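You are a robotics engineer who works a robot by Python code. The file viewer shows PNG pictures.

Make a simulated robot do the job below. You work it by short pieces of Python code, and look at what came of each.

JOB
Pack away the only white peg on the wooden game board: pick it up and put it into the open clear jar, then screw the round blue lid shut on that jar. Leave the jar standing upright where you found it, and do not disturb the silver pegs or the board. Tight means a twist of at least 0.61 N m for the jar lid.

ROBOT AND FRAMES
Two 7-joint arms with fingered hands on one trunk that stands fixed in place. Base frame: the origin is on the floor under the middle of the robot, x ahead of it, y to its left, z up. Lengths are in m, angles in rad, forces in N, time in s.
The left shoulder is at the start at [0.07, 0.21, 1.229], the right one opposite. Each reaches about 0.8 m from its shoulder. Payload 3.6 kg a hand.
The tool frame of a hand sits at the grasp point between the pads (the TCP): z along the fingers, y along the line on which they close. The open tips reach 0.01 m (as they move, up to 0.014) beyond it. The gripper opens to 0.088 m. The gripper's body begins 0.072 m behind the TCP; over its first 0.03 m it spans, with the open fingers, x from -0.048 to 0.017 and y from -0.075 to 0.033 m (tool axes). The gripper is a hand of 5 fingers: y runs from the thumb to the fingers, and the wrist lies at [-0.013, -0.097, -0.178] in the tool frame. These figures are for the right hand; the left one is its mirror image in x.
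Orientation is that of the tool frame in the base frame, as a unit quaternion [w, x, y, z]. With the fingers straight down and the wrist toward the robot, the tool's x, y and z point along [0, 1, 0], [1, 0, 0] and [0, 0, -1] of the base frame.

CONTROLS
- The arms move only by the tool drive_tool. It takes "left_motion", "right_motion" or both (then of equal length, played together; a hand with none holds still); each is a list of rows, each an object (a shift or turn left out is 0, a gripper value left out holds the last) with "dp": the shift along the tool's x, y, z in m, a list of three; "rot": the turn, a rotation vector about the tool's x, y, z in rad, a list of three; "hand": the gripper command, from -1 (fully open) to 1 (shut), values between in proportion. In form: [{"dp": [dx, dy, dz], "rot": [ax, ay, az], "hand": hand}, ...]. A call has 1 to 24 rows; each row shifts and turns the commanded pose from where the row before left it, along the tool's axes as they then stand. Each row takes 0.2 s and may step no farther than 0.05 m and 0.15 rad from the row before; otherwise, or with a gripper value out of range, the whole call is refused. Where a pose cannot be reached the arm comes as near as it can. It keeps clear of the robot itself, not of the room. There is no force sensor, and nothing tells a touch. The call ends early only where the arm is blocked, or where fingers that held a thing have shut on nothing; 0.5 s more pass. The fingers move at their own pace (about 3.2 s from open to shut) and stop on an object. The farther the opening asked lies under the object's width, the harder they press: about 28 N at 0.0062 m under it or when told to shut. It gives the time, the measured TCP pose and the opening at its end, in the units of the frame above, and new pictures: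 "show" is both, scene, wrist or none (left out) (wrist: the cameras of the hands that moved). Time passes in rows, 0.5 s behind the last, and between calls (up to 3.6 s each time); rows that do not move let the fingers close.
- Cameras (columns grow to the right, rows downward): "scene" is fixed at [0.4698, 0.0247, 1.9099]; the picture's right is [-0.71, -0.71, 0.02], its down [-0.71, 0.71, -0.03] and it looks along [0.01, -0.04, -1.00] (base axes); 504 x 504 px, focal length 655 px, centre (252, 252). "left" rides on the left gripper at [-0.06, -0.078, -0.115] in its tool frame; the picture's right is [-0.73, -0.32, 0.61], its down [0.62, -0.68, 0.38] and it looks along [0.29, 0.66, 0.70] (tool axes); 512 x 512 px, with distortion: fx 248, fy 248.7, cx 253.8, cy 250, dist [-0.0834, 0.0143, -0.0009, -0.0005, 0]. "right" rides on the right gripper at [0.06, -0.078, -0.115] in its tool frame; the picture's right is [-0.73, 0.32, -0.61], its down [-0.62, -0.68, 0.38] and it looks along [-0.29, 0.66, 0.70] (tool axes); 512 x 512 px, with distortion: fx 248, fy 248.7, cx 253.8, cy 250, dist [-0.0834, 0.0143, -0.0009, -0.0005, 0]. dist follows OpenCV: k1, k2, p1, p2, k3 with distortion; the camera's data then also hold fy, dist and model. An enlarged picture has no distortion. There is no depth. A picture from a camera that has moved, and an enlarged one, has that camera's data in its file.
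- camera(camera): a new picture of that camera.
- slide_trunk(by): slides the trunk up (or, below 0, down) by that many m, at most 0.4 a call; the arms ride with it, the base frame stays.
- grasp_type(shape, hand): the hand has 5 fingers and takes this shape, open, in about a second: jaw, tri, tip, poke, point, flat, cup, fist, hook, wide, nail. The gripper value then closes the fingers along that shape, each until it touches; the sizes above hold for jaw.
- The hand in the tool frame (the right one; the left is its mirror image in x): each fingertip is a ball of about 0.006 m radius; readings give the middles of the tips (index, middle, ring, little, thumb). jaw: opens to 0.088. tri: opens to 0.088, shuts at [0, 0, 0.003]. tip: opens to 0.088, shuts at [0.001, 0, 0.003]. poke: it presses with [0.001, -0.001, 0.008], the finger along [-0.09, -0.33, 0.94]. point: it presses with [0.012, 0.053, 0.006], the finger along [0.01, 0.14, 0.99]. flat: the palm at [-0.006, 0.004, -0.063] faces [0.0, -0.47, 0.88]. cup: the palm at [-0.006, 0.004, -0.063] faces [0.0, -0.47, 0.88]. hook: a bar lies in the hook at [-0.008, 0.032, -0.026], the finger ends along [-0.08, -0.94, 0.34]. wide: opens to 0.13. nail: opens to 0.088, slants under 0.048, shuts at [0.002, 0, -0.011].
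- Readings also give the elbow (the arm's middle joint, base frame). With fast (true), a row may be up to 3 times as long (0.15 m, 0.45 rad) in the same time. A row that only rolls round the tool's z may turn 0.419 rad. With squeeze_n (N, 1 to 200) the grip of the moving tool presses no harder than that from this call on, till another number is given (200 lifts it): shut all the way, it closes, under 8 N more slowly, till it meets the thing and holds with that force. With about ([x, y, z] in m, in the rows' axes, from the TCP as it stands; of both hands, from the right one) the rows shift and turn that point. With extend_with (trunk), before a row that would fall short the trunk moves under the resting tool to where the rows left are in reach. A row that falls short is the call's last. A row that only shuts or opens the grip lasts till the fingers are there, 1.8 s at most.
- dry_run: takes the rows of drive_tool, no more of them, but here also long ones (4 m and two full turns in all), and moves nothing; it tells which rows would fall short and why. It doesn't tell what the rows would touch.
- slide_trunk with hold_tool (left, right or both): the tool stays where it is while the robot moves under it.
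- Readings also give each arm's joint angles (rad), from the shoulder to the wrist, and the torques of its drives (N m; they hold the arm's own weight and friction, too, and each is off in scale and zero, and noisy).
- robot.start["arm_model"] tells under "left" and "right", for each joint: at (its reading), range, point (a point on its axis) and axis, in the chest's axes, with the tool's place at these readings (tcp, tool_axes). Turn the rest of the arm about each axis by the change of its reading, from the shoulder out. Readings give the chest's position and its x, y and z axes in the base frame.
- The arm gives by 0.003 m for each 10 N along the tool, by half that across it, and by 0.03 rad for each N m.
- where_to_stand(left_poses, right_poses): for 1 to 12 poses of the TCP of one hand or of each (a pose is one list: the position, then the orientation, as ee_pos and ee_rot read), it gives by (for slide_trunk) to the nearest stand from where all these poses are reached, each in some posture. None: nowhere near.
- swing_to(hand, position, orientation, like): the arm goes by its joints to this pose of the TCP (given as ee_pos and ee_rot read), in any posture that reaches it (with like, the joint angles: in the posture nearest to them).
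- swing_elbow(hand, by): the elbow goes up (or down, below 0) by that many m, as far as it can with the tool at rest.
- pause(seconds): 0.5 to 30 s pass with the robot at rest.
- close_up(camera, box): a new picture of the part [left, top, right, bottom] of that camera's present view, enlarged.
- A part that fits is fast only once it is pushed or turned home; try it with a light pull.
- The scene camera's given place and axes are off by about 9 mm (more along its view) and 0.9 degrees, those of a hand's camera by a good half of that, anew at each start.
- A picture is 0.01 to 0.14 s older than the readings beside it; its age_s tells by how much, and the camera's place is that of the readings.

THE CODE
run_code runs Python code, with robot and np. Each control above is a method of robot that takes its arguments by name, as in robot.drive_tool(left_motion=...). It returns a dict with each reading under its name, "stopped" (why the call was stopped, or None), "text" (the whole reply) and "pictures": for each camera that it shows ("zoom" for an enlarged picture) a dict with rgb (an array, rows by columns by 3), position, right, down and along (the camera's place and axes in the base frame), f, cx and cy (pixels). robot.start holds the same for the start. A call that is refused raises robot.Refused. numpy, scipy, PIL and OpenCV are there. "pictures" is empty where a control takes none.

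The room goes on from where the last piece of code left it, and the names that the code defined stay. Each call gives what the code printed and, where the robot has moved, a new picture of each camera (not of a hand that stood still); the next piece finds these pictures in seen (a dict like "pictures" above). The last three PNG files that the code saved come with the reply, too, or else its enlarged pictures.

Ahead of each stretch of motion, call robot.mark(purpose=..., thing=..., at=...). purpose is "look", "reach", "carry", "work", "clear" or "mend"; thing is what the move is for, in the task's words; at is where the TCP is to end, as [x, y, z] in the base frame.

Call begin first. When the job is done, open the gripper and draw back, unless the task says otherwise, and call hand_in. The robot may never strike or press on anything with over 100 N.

Request:
begin()

```text
The code runs in /workdir/runs/start0.
clock: 0.0
left_ee_pos: [0.4348, 0.1925, 1.3514]
left_ee_rot: [0.0, 0.706, 0.708, 0.0]
left_finger_gap: 0.0876
left_shape: jaw
left_fingertips: [[-0.005, 0.0488, 0.0021], [0.0087, 0.0504, 0.003], [0.0232, 0.0496, 0.0], [0.0361, 0.0486, -0.0161], [-0.0004, -0.0498, 0.0012]]
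left_joint angles: [-0.141, 2.417, 0.801, 1.876, 2.072, -1.257, 0.846]
left_joint torques: [7.5, 4.08, 4.35, -3.85, -0.47, 0.32, -0.03]
left_elbow: [0.1233, 0.3994, 1.4659]
right_ee_pos: [0.4372, -0.1829, 1.3545]
right_ee_rot: [0.001, 0.707, 0.707, 0.0]
right_finger_gap: 0.0877
right_shape: jaw
right_fingertips: [[0.0049, 0.0488, 0.0015], [-0.0089, 0.0502, 0.0037], [-0.0226, 0.05, 0.0005], [-0.036, 0.0481, -0.0158], [-0.0004, -0.0503, 0.0007]]
right_joint angles: [-0.129, 2.47, 0.773, 1.854, 2.11, -1.225, 0.838]
right_joint torques: [4.98, 2.87, 2.39, -6.03, -0.25, 0.27, 0.03]
right_elbow: [0.1215, -0.3835, 1.4758]
trunk travel left (down, up): [-0.764, 0.176]
chest position: [0.0025, -0.0015, 1.2282]
chest axes: [[1.0, 0.0002, -0.0017], [-0.0002, 1.0, -0.0001], [0.0017, 0.0001, 1.0]]
at 0 s; pictures: scene, right, left
```

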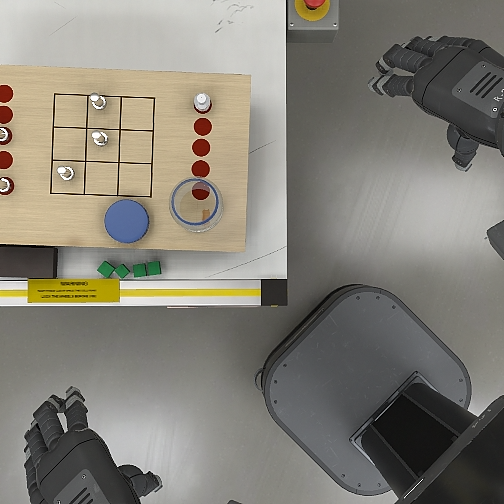

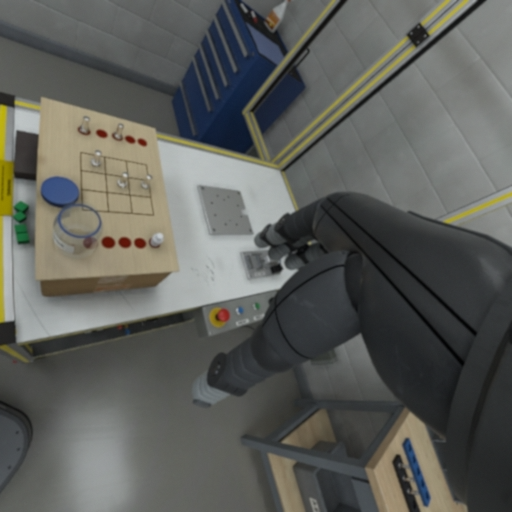

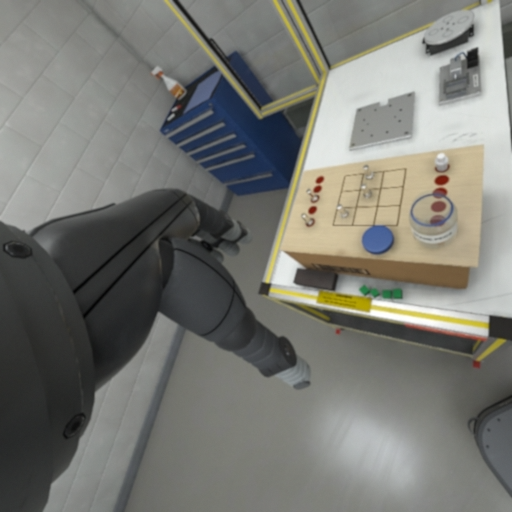

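```python
import numpy as np, cv2
from PIL import Image
st=robot.start
print(st.keys())
for k,p in st['pictures'].items():
    print(k,{a:b for a,b in p.items() if a!='rgb'})
print(st['arm_model'])
z1=robot.close_up(camera='scene',box=[90,150,240,300])
print({a:b for a,b in z1['pictures']['zoom'].items() if a!='rgb'}, z1['pictures']['zoom']['rgb'].shape)
z2=robot.close_up(camera='right',box=[25,140,185,300])
z3=robot.close_up(camera='left',box=[340,130,490,280])
print(z3['text'])
```

```text
dict_keys(['stopped', 'text', 'clock', 'left_ee_pos', 'left_ee_rot', 'left_finger_gap', 'left_shape', 'left_fingertips', 'left_joint angles', 'left_joint torques', 'left_elbow', 'right_ee_pos', 'right_ee_rot', 'right_finger_gap', 'right_shape', 'right_fingertips', 'right_joint angles', 'right_joint torques', 'right_elbow', 'trunk travel left (down, up)', 'chest position', 'chest axes', 'pictures', 'arm_model'])
scene {'position': array([0.4698, 0.0247, 1.9099]), 'right': array([-0.7068, -0.7071,  0.0227]), 'down': array([-0.7074,  0.7062, -0.0297]), 'along': array([ 0.005 , -0.037 , -0.9993]), 'f': 654.6, 'cx': 252.0, 'cy': 252.0, 'age_s': 0.041}
right {'position': array([ 0.3597, -0.1226,  1.4685]), 'right': array([ 0.3212, -0.7261,  0.608 ]), 'down': array([-0.6811, -0.6232, -0.3843]), 'along': array([ 0.6579, -0.2906, -0.6947]), 'f': 248.0, 'cx': 253.8, 'cy': 250.0, 'fy': 248.7, 'dist': array([-0.0834,  0.0143, -0.0009, -0.0005,  0.    ]), 'model': 'radial', 'age_s': 0.034}
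left {'position': array([0.3567, 0.1312, 1.4647]), 'right': array([-0.3222, -0.7265, -0.6069]), 'down': array([-0.6825,  0.6226, -0.383 ]), 'along': array([ 0.656 ,  0.2908, -0.6964]), 'f': 248.0, 'cx': 253.8, 'cy': 250.0, 'fy': 248.7, 'dist': array([-0.0834,  0.0143, -0.0009, -0.0005,  0.    ]), 'model': 'radial', 'age_s': 0.037}
{'left': {'at': [-0.14067, 2.4178, 0.80128, 1.87536, 2.07171, -1.25734, 0.84736], 'range': [[-1.15192, 2.96706], [-0.40143, 2.56563], [-2.56563, 2.56563], [0.03491, 2.51327], [-2.86234, 2.86234], [-1.41372, 1.41372], [-3.00197, 3.00197]], 'point': [[0.0679, 0.1423, 0.0003], [0.0679, 0.2102, 0.0003], [0.0775, 0.2712, 0.0686], [0.1217, 0.3977, 0.2388], [0.1954, 0.345, 0.2753], [0.3319, 0.204, 0.302], [0.3651, 0.2041, 0.2582]], 'axis': [[0.0, -1.0, -0.0001], [0.9904, 0.0, -0.1385], [-0.1038, -0.6622, -0.7421], [0.6475, 0.5214, -0.5558], [-0.6891, 0.712, -0.1348], [-0.5964, -0.6629, -0.4526], [-0.6041, -0.0007, 0.7969]], 'slides': [False, False, False, False, False, False, False], 'tcp': [0.4293, 0.1915, 0.1244], 'tool_axes': [[-0.0014, 1.0, -0.0002], [1.0, 0.0014, 0.0028], [0.0028, -0.0002, -1.0]]}, 'right': {'at': [-0.12933, 2.46947, 0.77318, 1.85284, 2.10923, -1.22452, 0.83776], 'range': [[-1.15192, 2.96706], [-0.40143, 2.56563], [-2.56563, 2.56563], [0.03491, 2.51327], [-2.86234, 2.86234], [-1.41372, 1.41372], [-3.00197, 3.00197]], 'point': [[0.0679, -0.1424, 0.0003], [0.0679, -0.2104, 0.0002], [0.0771, -0.2677, 0.0717], [0.1207, -0.3855, 0.2482], [0.1956, -0.3334, 0.283], [0.3357, -0.1951, 0.3049], [0.369, -0.1952, 0.2611]], 'axis': [[0.0, -1.0, -0.0001], [-0.9919, 0.0, 0.1273], [0.0996, -0.6227, 0.7761], [-0.636, 0.56, 0.531], [0.7073, 0.6982, 0.1108], [0.5911, -0.6701, 0.449], [0.6047, -0.0002, -0.7964]], 'slides': [False, False, False, False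, False, False, False], 'tcp': [0.4333, -0.1825, 0.1275], 'tool_axes': [[0.0011, 1.0, 0.0007], [1.0, -0.0011, 0.0037], [0.0037, 0.0007, -1.0]]}}
{'position': array([0.4698, 0.0247, 1.9099]), 'right': array([-0.7068, -0.7071,  0.0227]), 'down': array([-0.7074,  0.7062, -0.0297]), 'along': array([ 0.005 , -0.037 , -0.9993]), 'f': 2199.6, 'cx': 544.3, 'cy': 342.7, 'age_s': 0.041} (504, 504, 3)
2.98 times; it has an f, cx and cy of its own
at 0 s; pictures: 002_zoom.png, 003_zoom.png, 004_zoom.png
```

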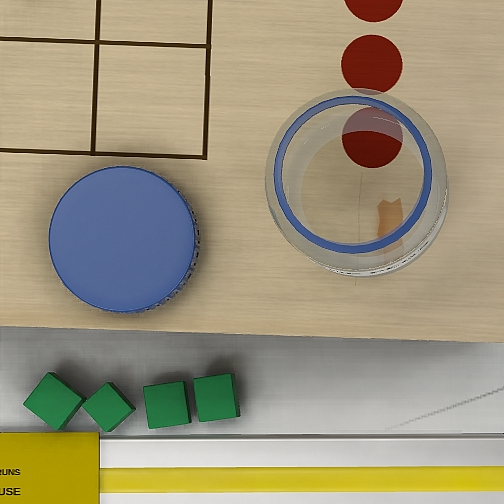

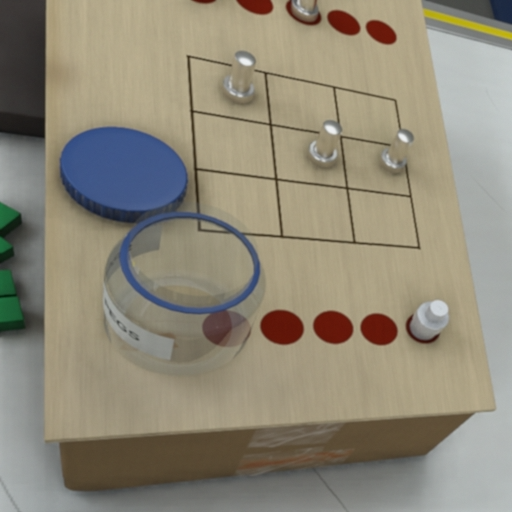

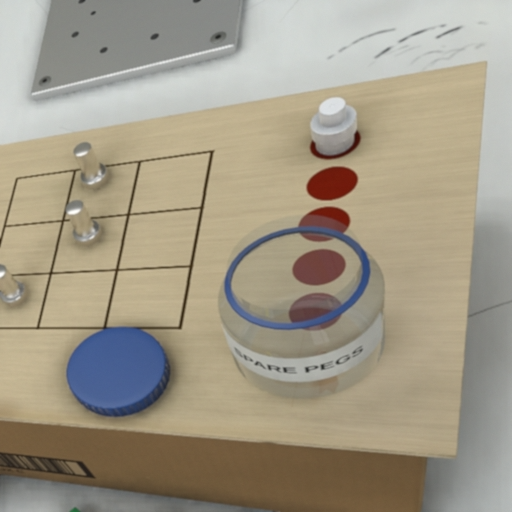

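```python
Z={}
def zoom(cam,box,name=None):
    r=robot.close_up(camera=cam,box=[int(b) for b in box])
    p=r['pictures']['zoom']
    if name: Z[name]=p
    return p
Z['s1']=z1['pictures']['zoom'];Z['r1']=z2['pictures']['zoom'];Z['l1']=z3['pictures']['zoom']
zoom('scene',[173,73,233,133],'s_peg')
zoom('right',[127,210,187,270],'r_peg')
zoom('left',[412,132,472,192],'l_peg')
for k in Z: print(k,{a:b for a,b in Z[k].items() if a!='rgb'})
```

```text
s1 {'position': array([0.4698, 0.0247, 1.9099]), 'right': array([-0.7068, -0.7071,  0.0227]), 'down': array([-0.7074,  0.7062, -0.0297]), 'along': array([ 0.005 , -0.037 , -0.9993]), 'f': 2199.6, 'cx': 544.3, 'cy': 342.7, 'age_s': 0.041}
r1 {'position': array([ 0.3597, -0.1226,  1.4685]), 'right': array([ 0.3212, -0.7261,  0.608 ]), 'down': array([-0.6811, -0.6232, -0.3843]), 'along': array([ 0.6579, -0.2906, -0.6947]), 'f': 709.5, 'cx': 710.2, 'cy': 348.9, 'age_s': 0.034}
l1 {'position': array([0.3567, 0.1312, 1.4647]), 'right': array([-0.3222, -0.7265, -0.6069]), 'down': array([-0.6825,  0.6226, -0.383 ]), 'along': array([ 0.656 ,  0.2908, -0.6964]), 'f': 739.4, 'cx': -260.3, 'cy': 402.2, 'age_s': 0.037}
s_peg {'position': array([0.4698, 0.0247, 1.9099]), 'right': array([-0.7068, -0.7071,  0.0227]), 'down': array([-0.7074,  0.7062, -0.0297]), 'along': array([ 0.005 , -0.037 , -0.9993]), 'f': 5499.0, 'cx': 663.6, 'cy': 1503.6, 'age_s': 0.041}
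r_peg {'position': array([ 0.3597, -0.1226,  1.4685]), 'right': array([ 0.3212, -0.7261,  0.608 ]), 'down': array([-0.6811, -0.6232, -0.3843]), 'along': array([ 0.6579, -0.2906, -0.6947]), 'f': 2029.4, 'cx': 1061.6, 'cy': 338.9, 'age_s': 0.034}
l_peg {'position': array([0.3567, 0.1312, 1.4647]), 'right': array([-0.3222, -0.7265, -0.6069]), 'down': array([-0.6825,  0.6226, -0.383 ]), 'along': array([ 0.656 ,  0.2908, -0.6964]), 'f': 1755.4, 'cx': -1165.1, 'cy': 919.2, 'age_s': 0.037}
at 0 s; pictures: 005_zoom.png, 006_zoom.png, 007_zoom.png
```

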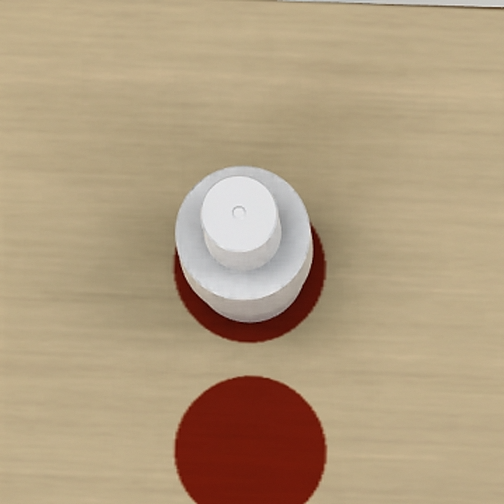

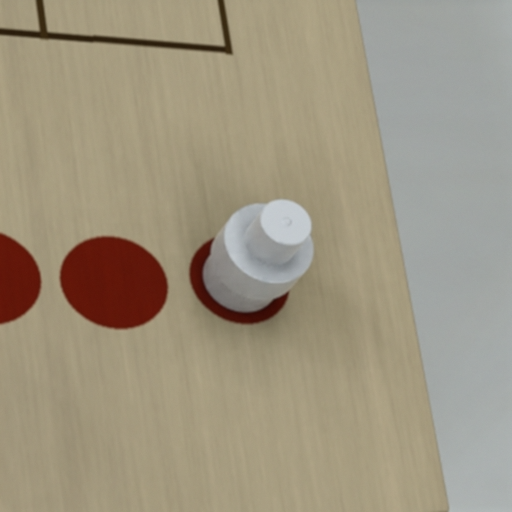

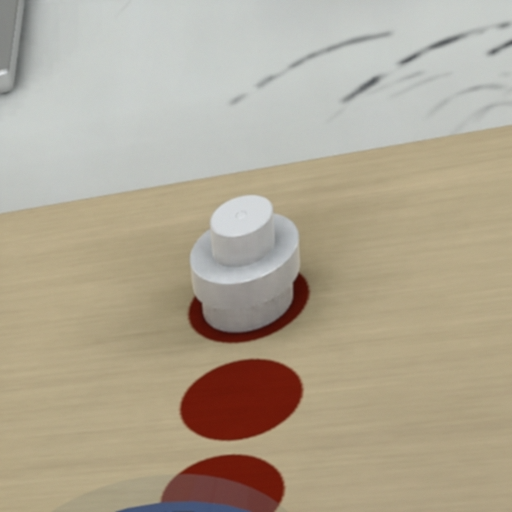

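```python
def ray(p,u,v):
    if 'dist' in p and p.get('dist') is not None:
        K=np.array([[p['f'],0,p['cx']],[0,p.get('fy',p['f']),p['cy']],[0,0,1]])
        x,y=cv2.undistortPoints(np.array([[[u,v]]],float),K,np.array(p['dist']))[0,0]
    else:
        x=(u-p['cx'])/p['f'];y=(v-p['cy'])/p['f']
    d=x*np.array(p['right'])+y*np.array(p['down'])+np.array(p['along'])
    return np.array(p['position']),d/np.linalg.norm(d)
def tri(obs):
    A=np.zeros((3,3));b=np.zeros(3)
    rs=[ray(*o) for o in obs]
    for o,d in rs:
        M=np.eye(3)-np.outer(d,d);A+=M;b+=M@o
    X=np.linalg.solve(A,b)
    return X,[round(np.linalg.norm(np.cross(X-o,d)),4) for o,d in rs]
def onz(p,u,v,z):
    o,d=ray(p,u,v);return o+d*(z-o[2])/d[2]
def proj(p,X):
    X=np.atleast_2d(X)-np.array(p['position'])
    c=np.stack([X@np.array(p['right']),X@np.array(p['down']),X@np.array(p['along'])],1)
    if 'dist' in p:
        K=np.array([[p['f'],0,p['cx']],[0,p.get('fy',p['f']),p['cy']],[0,0,1]])
        return cv2.projectPoints(c,np.zeros(3),np.zeros(3),K,np.array(p['dist']))[0][:,0]
    return np.stack([c[:,0]/c[:,2]*p['f']+p['cx'],c[:,1]/c[:,2]*p['f']+p['cy']],1)
np.set_printoptions(precision=4,suppress=True,linewidth=150)
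print('peg top',tri([(Z['s_peg'],239,212),(Z['r_peg'],286,222),(Z['l_peg'],241,215)]))
print('peg top LR',tri([(Z['r_peg'],286,222),(Z['l_peg'],241,215)]))
print('peg disk',tri([(Z['s_peg'],250,267),(Z['r_peg'],241,279),(Z['l_peg'],249,304)]))
print('disk2',tri([(Z['s_peg'],250,451),(Z['r_peg'],114,282),(Z['l_peg'],241,399)]))
print('grid corner',tri([(Z['s1'],205,157),(Z['r1'],199,230),(Z['l1'],181,327)]))
S=st['pictures']
print('board corner',tri([(S['scene'],246,252),(Z['r1'],46,440),(Z['l1'],457,456)]))
print('board corner2',tri([(S['scene'],251,75),(Z['r1'],495,408),(Z['l1'],487,62)]))
print('jar rim c',tri([(Z['s1'],353,174),(Z['r1'],190,262),(Z['l1'],297,278)]))
print('lid c',tri([(Z['s1'],122,239),(Z['r1'],124,169),(Z['l1'],118,367)]))
zoom('scene',[162,171,229,238],'s_jar')
zoom('right',[42,194,112,264],'r_jar')
zoom('left',[399,184,469,254],'l_jar')
```

```text
peg top (array([ 0.6724, -0.1147,  0.9847]), [np.float64(0.0075), np.float64(0.0064), np.float64(0.0067)])
peg top LR (array([ 0.6562, -0.1108,  1.0037]), [np.float64(0.0012), np.float64(0.0012)])
peg disk (array([ 0.6725, -0.1149,  0.9471]), [np.float64(0.0076), np.float64(0.0063), np.float64(0.0069)])
disk2 (array([ 0.6485, -0.0916,  0.9494]), [np.float64(0.0081), np.float64(0.007), np.float64(0.0068)])
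grid corner (array([0.6265, 0.0349, 0.9544]), [np.float64(0.0093), np.float64(0.008), np.float64(0.0075)])
board corner (array([ 0.4714, -0.0058,  0.9608]), [np.float64(0.0094), np.float64(0.0078), np.float64(0.0049)])
board corner2 (array([ 0.6546, -0.1972,  0.9449]), [np.float64(0.0073), np.float64(0.0062), np.float64(0.0064)])
jar rim c (array([ 0.5647, -0.0026,  1.0414]), [np.float64(0.0101), np.float64(0.0084), np.float64(0.0072)])
lid c (array([0.6226, 0.0837, 0.9704]), [np.float64(0.0104), np.float64(0.0087), np.float64(0.0088)])
at 0 s; pictures: 008_zoom.png, 009_zoom.png, 010_zoom.png
```

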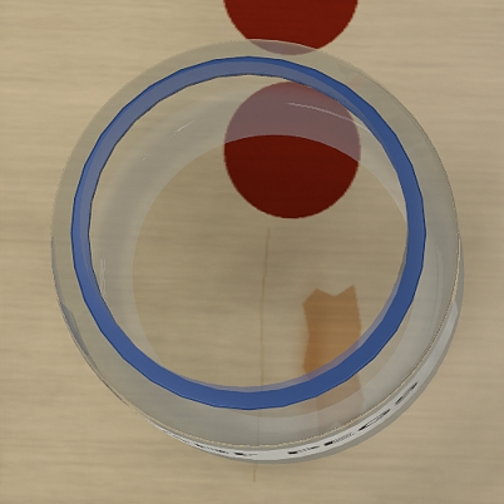

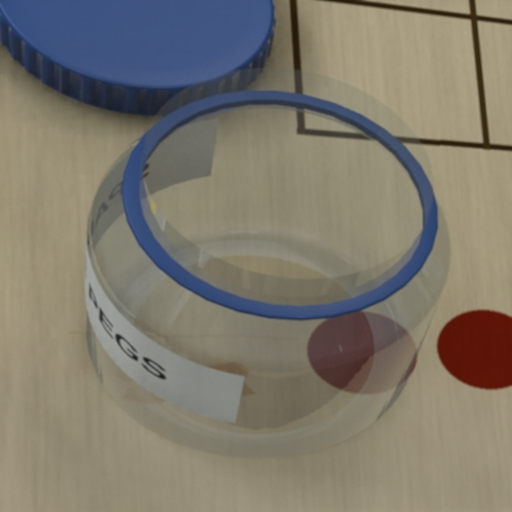

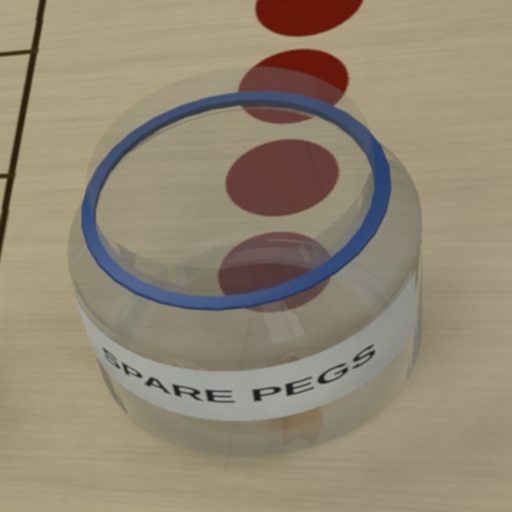

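```python
zoom('scene',[94,188,161,255],'s_lid')
zoom('right',[29,161,89,221],'r_lid')
zoom('left',[348,210,408,270],'l_lid')
```

```text
at 0 s; pictures: 011_zoom.png, 012_zoom.png, 013_zoom.png
```

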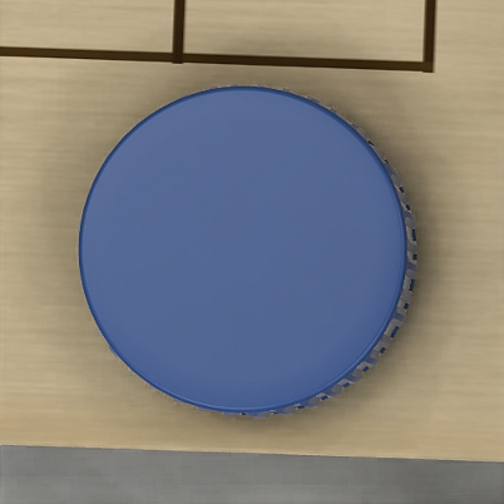

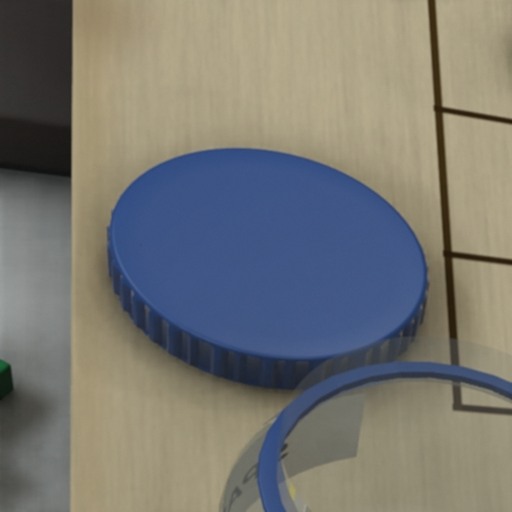

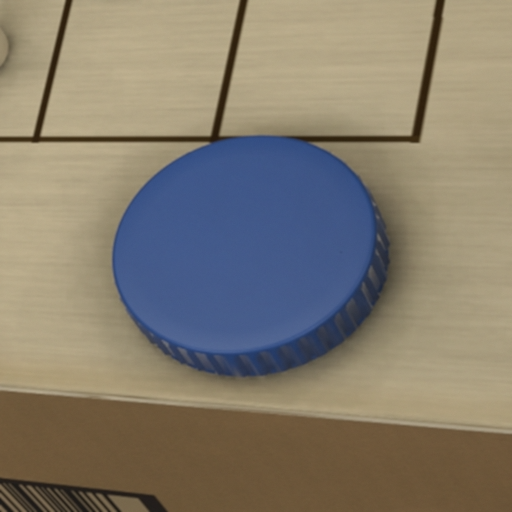

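```python
zoom('scene',[40,80,170,210],'s_grid')
zoom('right',[68,135,168,235],'r_grid')
zoom('left',[322,150,417,245],'l_grid')
```

```text
at 0 s; pictures: 014_zoom.png, 015_zoom.png, 016_zoom.png
```

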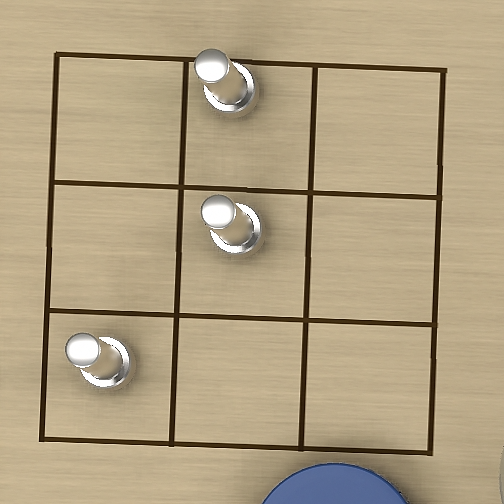

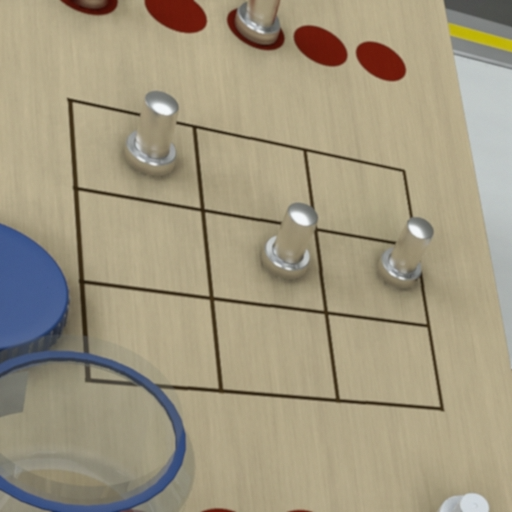

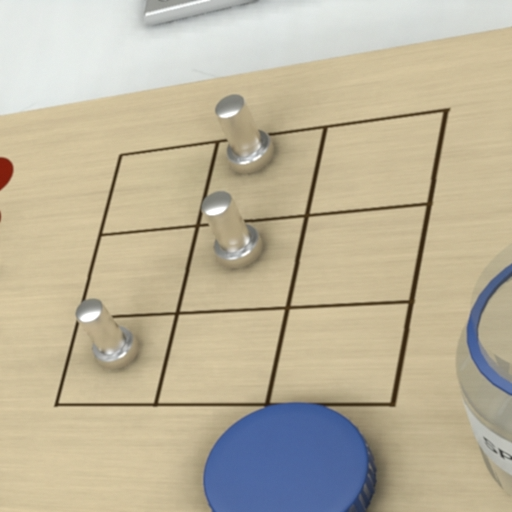

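```python
zoom('scene',[354,25,504,175],'s_rh')
zoom('scene',[15,354,165,504],'s_lh')
zoom('scene',[0,40,290,330],'s_all')
```

```text
at 0 s; pictures: 017_zoom.png, 018_zoom.png, 019_zoom.png
```

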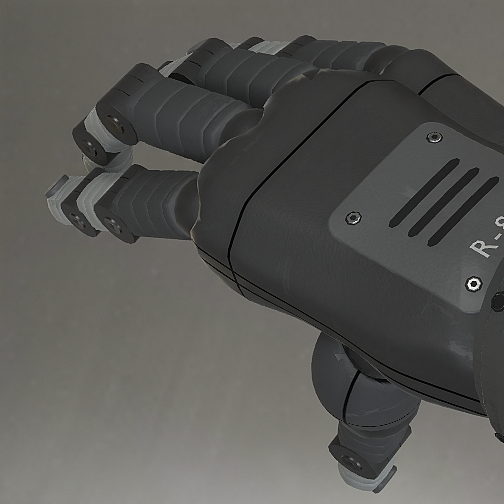

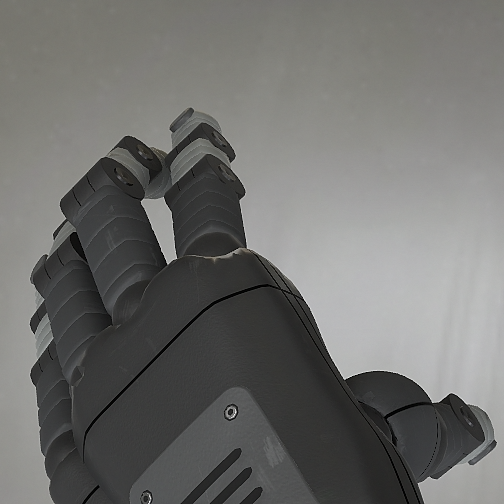

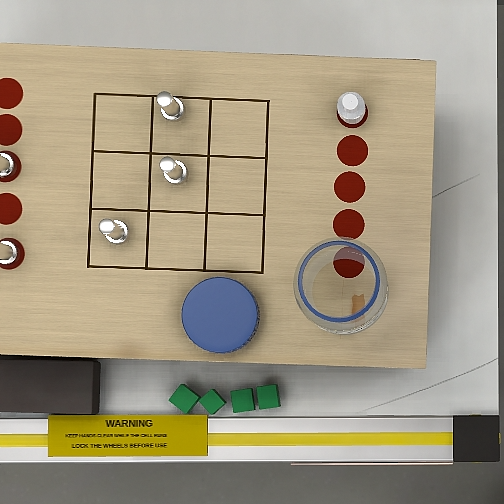

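```python
from scipy.spatial.transform import Rotation as Rot
from scipy.optimize import least_squares
from scipy.ndimage import map_coordinates
def Rc(p): 
    M=np.stack([p['right'],p['down'],p['along']],1); U,_,V=np.linalg.svd(M); return U@V
CAL={'s':np.zeros(6),'r':np.zeros(6),'l':np.zeros(6)}
def fix(p,cam,cal=None):
    c=(cal or CAL)[cam]; R0=Rc(p); R=R0@Rot.from_rotvec(c[3:]).as_matrix()
    q=dict(p); q['position']=np.array(p['position'])+R0@c[:3]; q['right'],q['down'],q['along']=R.T
    return q
man={'s_grid':{(0,0):(57,54),(3,0):(444,70),(0,3):(42,439),(3,3):(430,453)},
'l_grid':{(0,0):(121,155),(3,0):(446,110),(0,3):(57,405),(3,3):(393,404)},
'r_grid':{(0,0):(404,170),(3,0):(441,409),(0,3):(70,100),(3,3):(89,380)}}
def hp(H,P):
    P=np.atleast_2d(P);q=np.c_[P,np.ones(len(P))]@H.T;return q[:,:2]/q[:,2:]
def refineH(p,H,w=0.08):
    g=p['rgb'].astype(float).mean(2)
    for it in range(3):
        pts=[]
        for ax in (0,1):
            for k in range(4):
                for t in np.arange(0.1,3,0.05):
                    if abs(t-round(t))<0.09: continue
                    s=np.linspace(-w,w,41)
                    B=np.stack([k+s,np.full_like(s,t)],1) if ax==0 else np.stack([np.full_like(s,t),k+s],1)
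                    uv=hp(H,B)
                    if uv.min()<1 or uv.max()>g.shape[0]-2: continue
                    v=map_coordinates(g,[uv[:,1],uv[:,0]],order=1)
                    a,b=v[:4].mean(),v[-4:].mean()
                    if abs(a-b)>18 or v.min()>0.62*min(a,b): continue
                    ww=np.clip(0.85*min(a,b)-v,0,None)
                    pts.append((ax,k,*(ww@uv/ww.sum())))
        pts=np.array(pts)
        C=np.array([[0,0],[3,0],[0,3],[3,3]],np.float32)
        def mk(x): return cv2.findHomography(C.astype(float),x.reshape(4,2))[0]
        Hi0=np.linalg.inv(H)
        def res(x):
            D=np.eye(3)+np.append(x,0).reshape(3,3)
            B=hp(D@Hi0,pts[:,2:]); return B[np.arange(len(B)),pts[:,0].astype(int)]-pts[:,1]
        r=least_squares(res,np.zeros(8),loss='soft_l1',f_scale=0.003)
        H=np.linalg.inv((np.eye(3)+np.append(r.x,0).reshape(3,3))@Hi0)
    return H,len(pts),np.median(abs(r.fun))
OBS=[] # (pic,cam,feature,u,v,sigma px)
HH={}
for k,m in man.items():
    H=cv2.findHomography(np.array(list(m.keys()),float),np.array(list(m.values()),float))[0]
    H,n,e=refineH(Z[k],H);HH[k]=H;print(k,n,e,hp(H,list(m.keys())).ravel())
    for ij in m: OBS.append((Z[k],k[0],('g',)+ij,*(hp(H,ij)[0]+0.5),0.4))
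def disc(p,u,v):
    a=p['rgb'].astype(float); m=((a[...,0]>2.0*a[...,1])&(a[...,0]>50)).astype(np.uint8)
    n,lab=cv2.connectedComponents(m); l=lab[int(v),int(u)]
    if l==0: return None
    ys,xs=np.nonzero(lab==l); return xs.mean()+.5,ys.mean()+.5
for k,f,u,v in [('s_all','d1',352,150),('s_all','d2',350,186),('r1','d1',379,329),('r1','d2',333,327),('l1','d1',332,183),('r_peg','d1',114,282),('l_peg','d1',241,399)]:
    c=disc(Z[k],u,v);print(k,f,c);OBS.append((Z[k],k[0],('b',f),*c,0.5))
for k,f,u,v,s in [('s_all',('b','c1'),425.5,368,1.5),('r1',('b','c1'),46,439,1.5),('l1',('b','c1'),457,455,1.5),('s_all',('b','c2'),436,61,1),('r1',('b','c2'),495,408,1.5),('l1',('b','c2'),487,62,1.5),
  ('s_peg',('p','peg'),239.5,212.5,1),('r_peg',('p','peg'),286.5,222.5,1),('l_peg',('p','peg'),241.5,215.5,1)]:
    OBS.append((Z[k],k[0],f,u,v,s))
def BA(verbose=True):
    global BOARD,FE
    fs=sorted({o[2] for o in OBS if o[2][0] in 'bp'})
    idx={};x0=list(np.r_[CAL['s'],CAL['r'],CAL['l']])+[0.82,0.03,0.96,-2.39,0.047]
    for f in fs:
        idx[f]=len(x0);os_=[o for o in OBS if o[2]==f]
        if f[0]=='b': x0+=list(onz(os_[0][0],os_[0][3],os_[0][4],0.96)[:2])
        else: x0+=list(tri([(o[0],o[3],o[4]) for o in os_])[0])
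    # small pose noise for each stand of a hand camera
    stands=sorted({(o[1],)+tuple(np.round(o[0]['position'],3)) for o in OBS if o[1]!='s'})
    sidx={}
    for s in stands: sidx[s]=len(x0);x0+=[0]*6
    def P(x,f):
        bx,by,bz,th,c=x[18:23]
        if f[0]=='g':
            ex=np.array([np.cos(th),np.sin(th)]);ey=np.array([np.sin(th),-np.cos(th)])
            return np.r_[np.array([bx,by])+c*(f[1]*ex+f[2]*ey),bz]
        if f[0]=='k': return np.array(f[1:])
        i=idx[f]
        return np.r_[x[i:i+2],bz] if f[0]=='b' else x[i:i+3]
    def res(x):
        cal={'s':x[:6],'r':x[6:12],'l':x[12:18]};r=[]
        for p,cam,f,u,v,s in OBS:
            cc=cal
            if cam!='s':
                i=sidx[(cam,)+tuple(np.round(p['position'],3))];cc={cam:cal[cam]+x[i:i+6]}
            r+=list((proj(fix(p,cam,cc),P(x,f))[0]-[u,v])/s)
        r+=list(x[:6]/[.005,.005,.009,.009,.009,.009])+list(x[6:18]/np.tile([.003,.003,.004,.0055,.0055,.0055],2))
        for s,i in sidx.items(): r+=list(x[i:i+6]/[.0004,.0004,.0004,.0012,.0012,.0012])
        return np.array(r)
    r=least_squares(res,np.array(x0,float),x_scale=0.01);x=r.x
    sd=np.sqrt(np.diag(np.linalg.inv(r.jac.T@r.jac)))
    CAL.update({'s':x[:6],'r':x[6:12],'l':x[12:18]});BOARD=x[18:23]
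    FE={f:P(x,f) for f in fs}
    FE.update({('g',i,j):P(x,('g',i,j)) for i in range(4) for j in range(4)})
    if verbose:
        print('cost',r.cost,'n',len(r.fun),'max',abs(r.fun).max());print(CAL);print('board',BOARD,sd[18:23])
        for f in fs: print(f,FE[f],sd[idx[f]:idx[f]+(2 if f[0]=='b' else 3)])
    return r
r=BA()
```

```text
s_grid 375 0.0008261367263779906 [ 56.2573  53.6329 442.8682  69.9501  41.2666 438.558  429.6754 452.6092]
l_grid 349 0.000798852442795539 [120.2669 154.6166 445.8337 109.6491  55.8856 404.2828 392.4554 403.994 ]
r_grid 345 0.0006631467036125048 [403.3745 170.2802 441.6278 408.4143  69.626   99.5748  87.7952 379.731 ]
s_all d1 (np.float64(352.4867549668874), np.float64(150.71721854304636))
s_all d2 (np.float64(349.6551724137931), np.float64(187.0397877984085))
r1 d1 (np.float64(379.0115431348724), np.float64(329.320170109356))
r1 d2 (np.float64(333.1221743810549), np.float64(327.3848223896663))
l1 d1 (np.float64(332.2487520798669), np.float64(183.60149750415974))
r_peg d1 (np.float64(113.89095423433096), np.float64(282.7001073681385))
l_peg d1 (np.float64(241.40891658676892), np.float64(399.84598000273934))
cost 13.309497496803882 n 86 max 1.584197693171123
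{'s': array([ 0.0048, -0.0014,  0.0143, -0.0103,  0.0124, -0.0007]), 'r': array([ 0.0026, -0.0015,  0.0063, -0.0013, -0.0032, -0.0034]), 'l': array([-0.0026,  0.0038, -0.0043,  0.0078,  0.0042, -0.0012])}
board [ 0.8096  0.0238  0.9732 -2.3879  0.0465] [0.0068 0.0027 0.0079 0.0036 0.0006]
('b', 'c1') [ 0.4647 -0.0092  0.9732] [0.0029 0.0022]
('b', 'c2') [ 0.6356 -0.1914  0.9732] [0.0047 0.0036]
('b', 'd1') [ 0.6314 -0.0915  0.9732] [0.0046 0.0027]
('b', 'd2') [ 0.6121 -0.069   0.9732] [0.0044 0.0025]
('p', 'peg') [ 0.6541 -0.1135  1.008 ] [0.0048 0.0029 0.0074]
at 0 s; pictures: none, as the robot has not moved
```

```python
def circ(c,r,n=120):
    t=np.linspace(0,2*np.pi,n);return np.stack([c[0]+r*np.cos(t),c[1]+r*np.sin(t),np.full(n,c[2])],1)
def overlay(items,circs,name,scale=1.5,pts=None):
    ims=[]
    for p,cam in items:
        q=fix(p,cam);im=cv2.resize(p['rgb'],None,fx=scale,fy=scale,interpolation=cv2.INTER_CUBIC).copy()
        for i,(c,r) in enumerate(circs):
            uv=proj(q,circ(c,r,60))*scale-0.5
            col=[(255,0,0),(0,255,0),(255,255,0),(255,0,255),(0,255,255),(255,128,0)][i%6]
            for a in uv: cv2.circle(im,(int(round(a[0]*16)),int(round(a[1]*16))),16,col,-1,cv2.LINE_AA,4)
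        if pts is not None:
            for a in proj(q,pts)*scale-0.5: cv2.circle(im,(int(round(a[0])),int(round(a[1]))),3,(255,0,0),-1)
        h=int(512*scale);o=np.zeros((h,h,3),np.uint8);o[:im.shape[0],:im.shape[1]]=im;ims.append(o)
    Image.fromarray(np.hstack(ims)).save(name)
def bluemask(p):
    a=p['rgb'].astype(float);return ((a[...,2]>a[...,0]*1.25)&(a[...,2]>a[...,0]+15)).astype(np.uint8)
def fitc(sets,x0,fs=0.0003):
    def res(x):
        r=[]
        for q,uv in sets:
            P=np.array([onz(q,u,v,x[2]) for u,v in uv]);r+=list(np.linalg.norm(P[:,:2]-x[:2],axis=1)-x[3])
        return np.array(r)
    r=least_squares(res,x0,loss='cauchy',f_scale=fs,x_scale=0.01);return r.x,np.median(abs(r.fun))
def ringpts(p):
    cs,h=cv2.findContours(bluemask(p),cv2.RETR_CCOMP,cv2.CHAIN_APPROX_NONE)
    inner=max([c for c,hh in zip(cs,h[0]) if hh[3]>=0],key=cv2.contourArea)[:,0].astype(float)
    outer=max(cs,key=cv2.contourArea)[:,0].astype(float)
    out=[]
    for a in inner[::12]:
        b=outer[np.argmin(np.linalg.norm(outer-a,axis=1))];out.append((a+b)/2+.5)
    return np.array(out)
ring,e=fitc([(fix(Z[k],k[0]),ringpts(Z[k])) for k in ['s_jar','r_jar','l_jar']],[0.55,0,1.04,0.029],0.001)
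print('ring',ring,e,ring[2]-BOARD[2])
lidp={'s_lid':[(79,248),(242,86),(406,248),(242,412),(127,133),(357,133),(127,364),(357,364)],
'r_lid':[(110,235),(235,149),(427,272),(300,359),(160,165),(350,178),(170,318)],
'l_lid':[(113,258),(263,136),(378,230),(228,353),(160,172),(340,160),(150,331)]}
lid,e=fitc([(fix(Z[k],k[0]),np.array(v)) for k,v in lidp.items()],[0.61,0.08,0.985,0.03],0.001);print('lid',lid,e,lid[2]-BOARD[2])
bz=BOARD[2]
J=ring[:2]
overlay([(Z[k],k[0]) for k in ['r_jar','l_jar']],[(ring[:3],ring[3]),(np.r_[J,bz],0.036),(np.r_[J,bz+0.045],0.036),(np.r_[J,ring[2]+0.012],0.027)],'o1.png')
overlay([(Z[k],k[0]) for k in ['r_lid','l_lid']],[(lid[:3],lid[3]),(np.r_[lid[:2],bz],lid[3])],'o2.png')
pg=FE[('p','peg')]
overlay([(Z[k],k[0]) for k in ['r_peg','l_peg']],[(pg,0.0065),(np.r_[pg[:2],bz],0.0098),(np.r_[pg[:2],bz+0.0115],0.0115),(np.r_[pg[:2],bz+0.023],0.0115)],'o3.png')
```

```text
ring [ 0.5553 -0.0064  1.0542  0.0286] 0.00011308919391524001 0.08102966526854294
lid [0.6104 0.0776 0.9872 0.0298] 0.00011780527936920346 0.014040120858848093
at 0 s; pictures: o1.png, o2.png, o3.png
```

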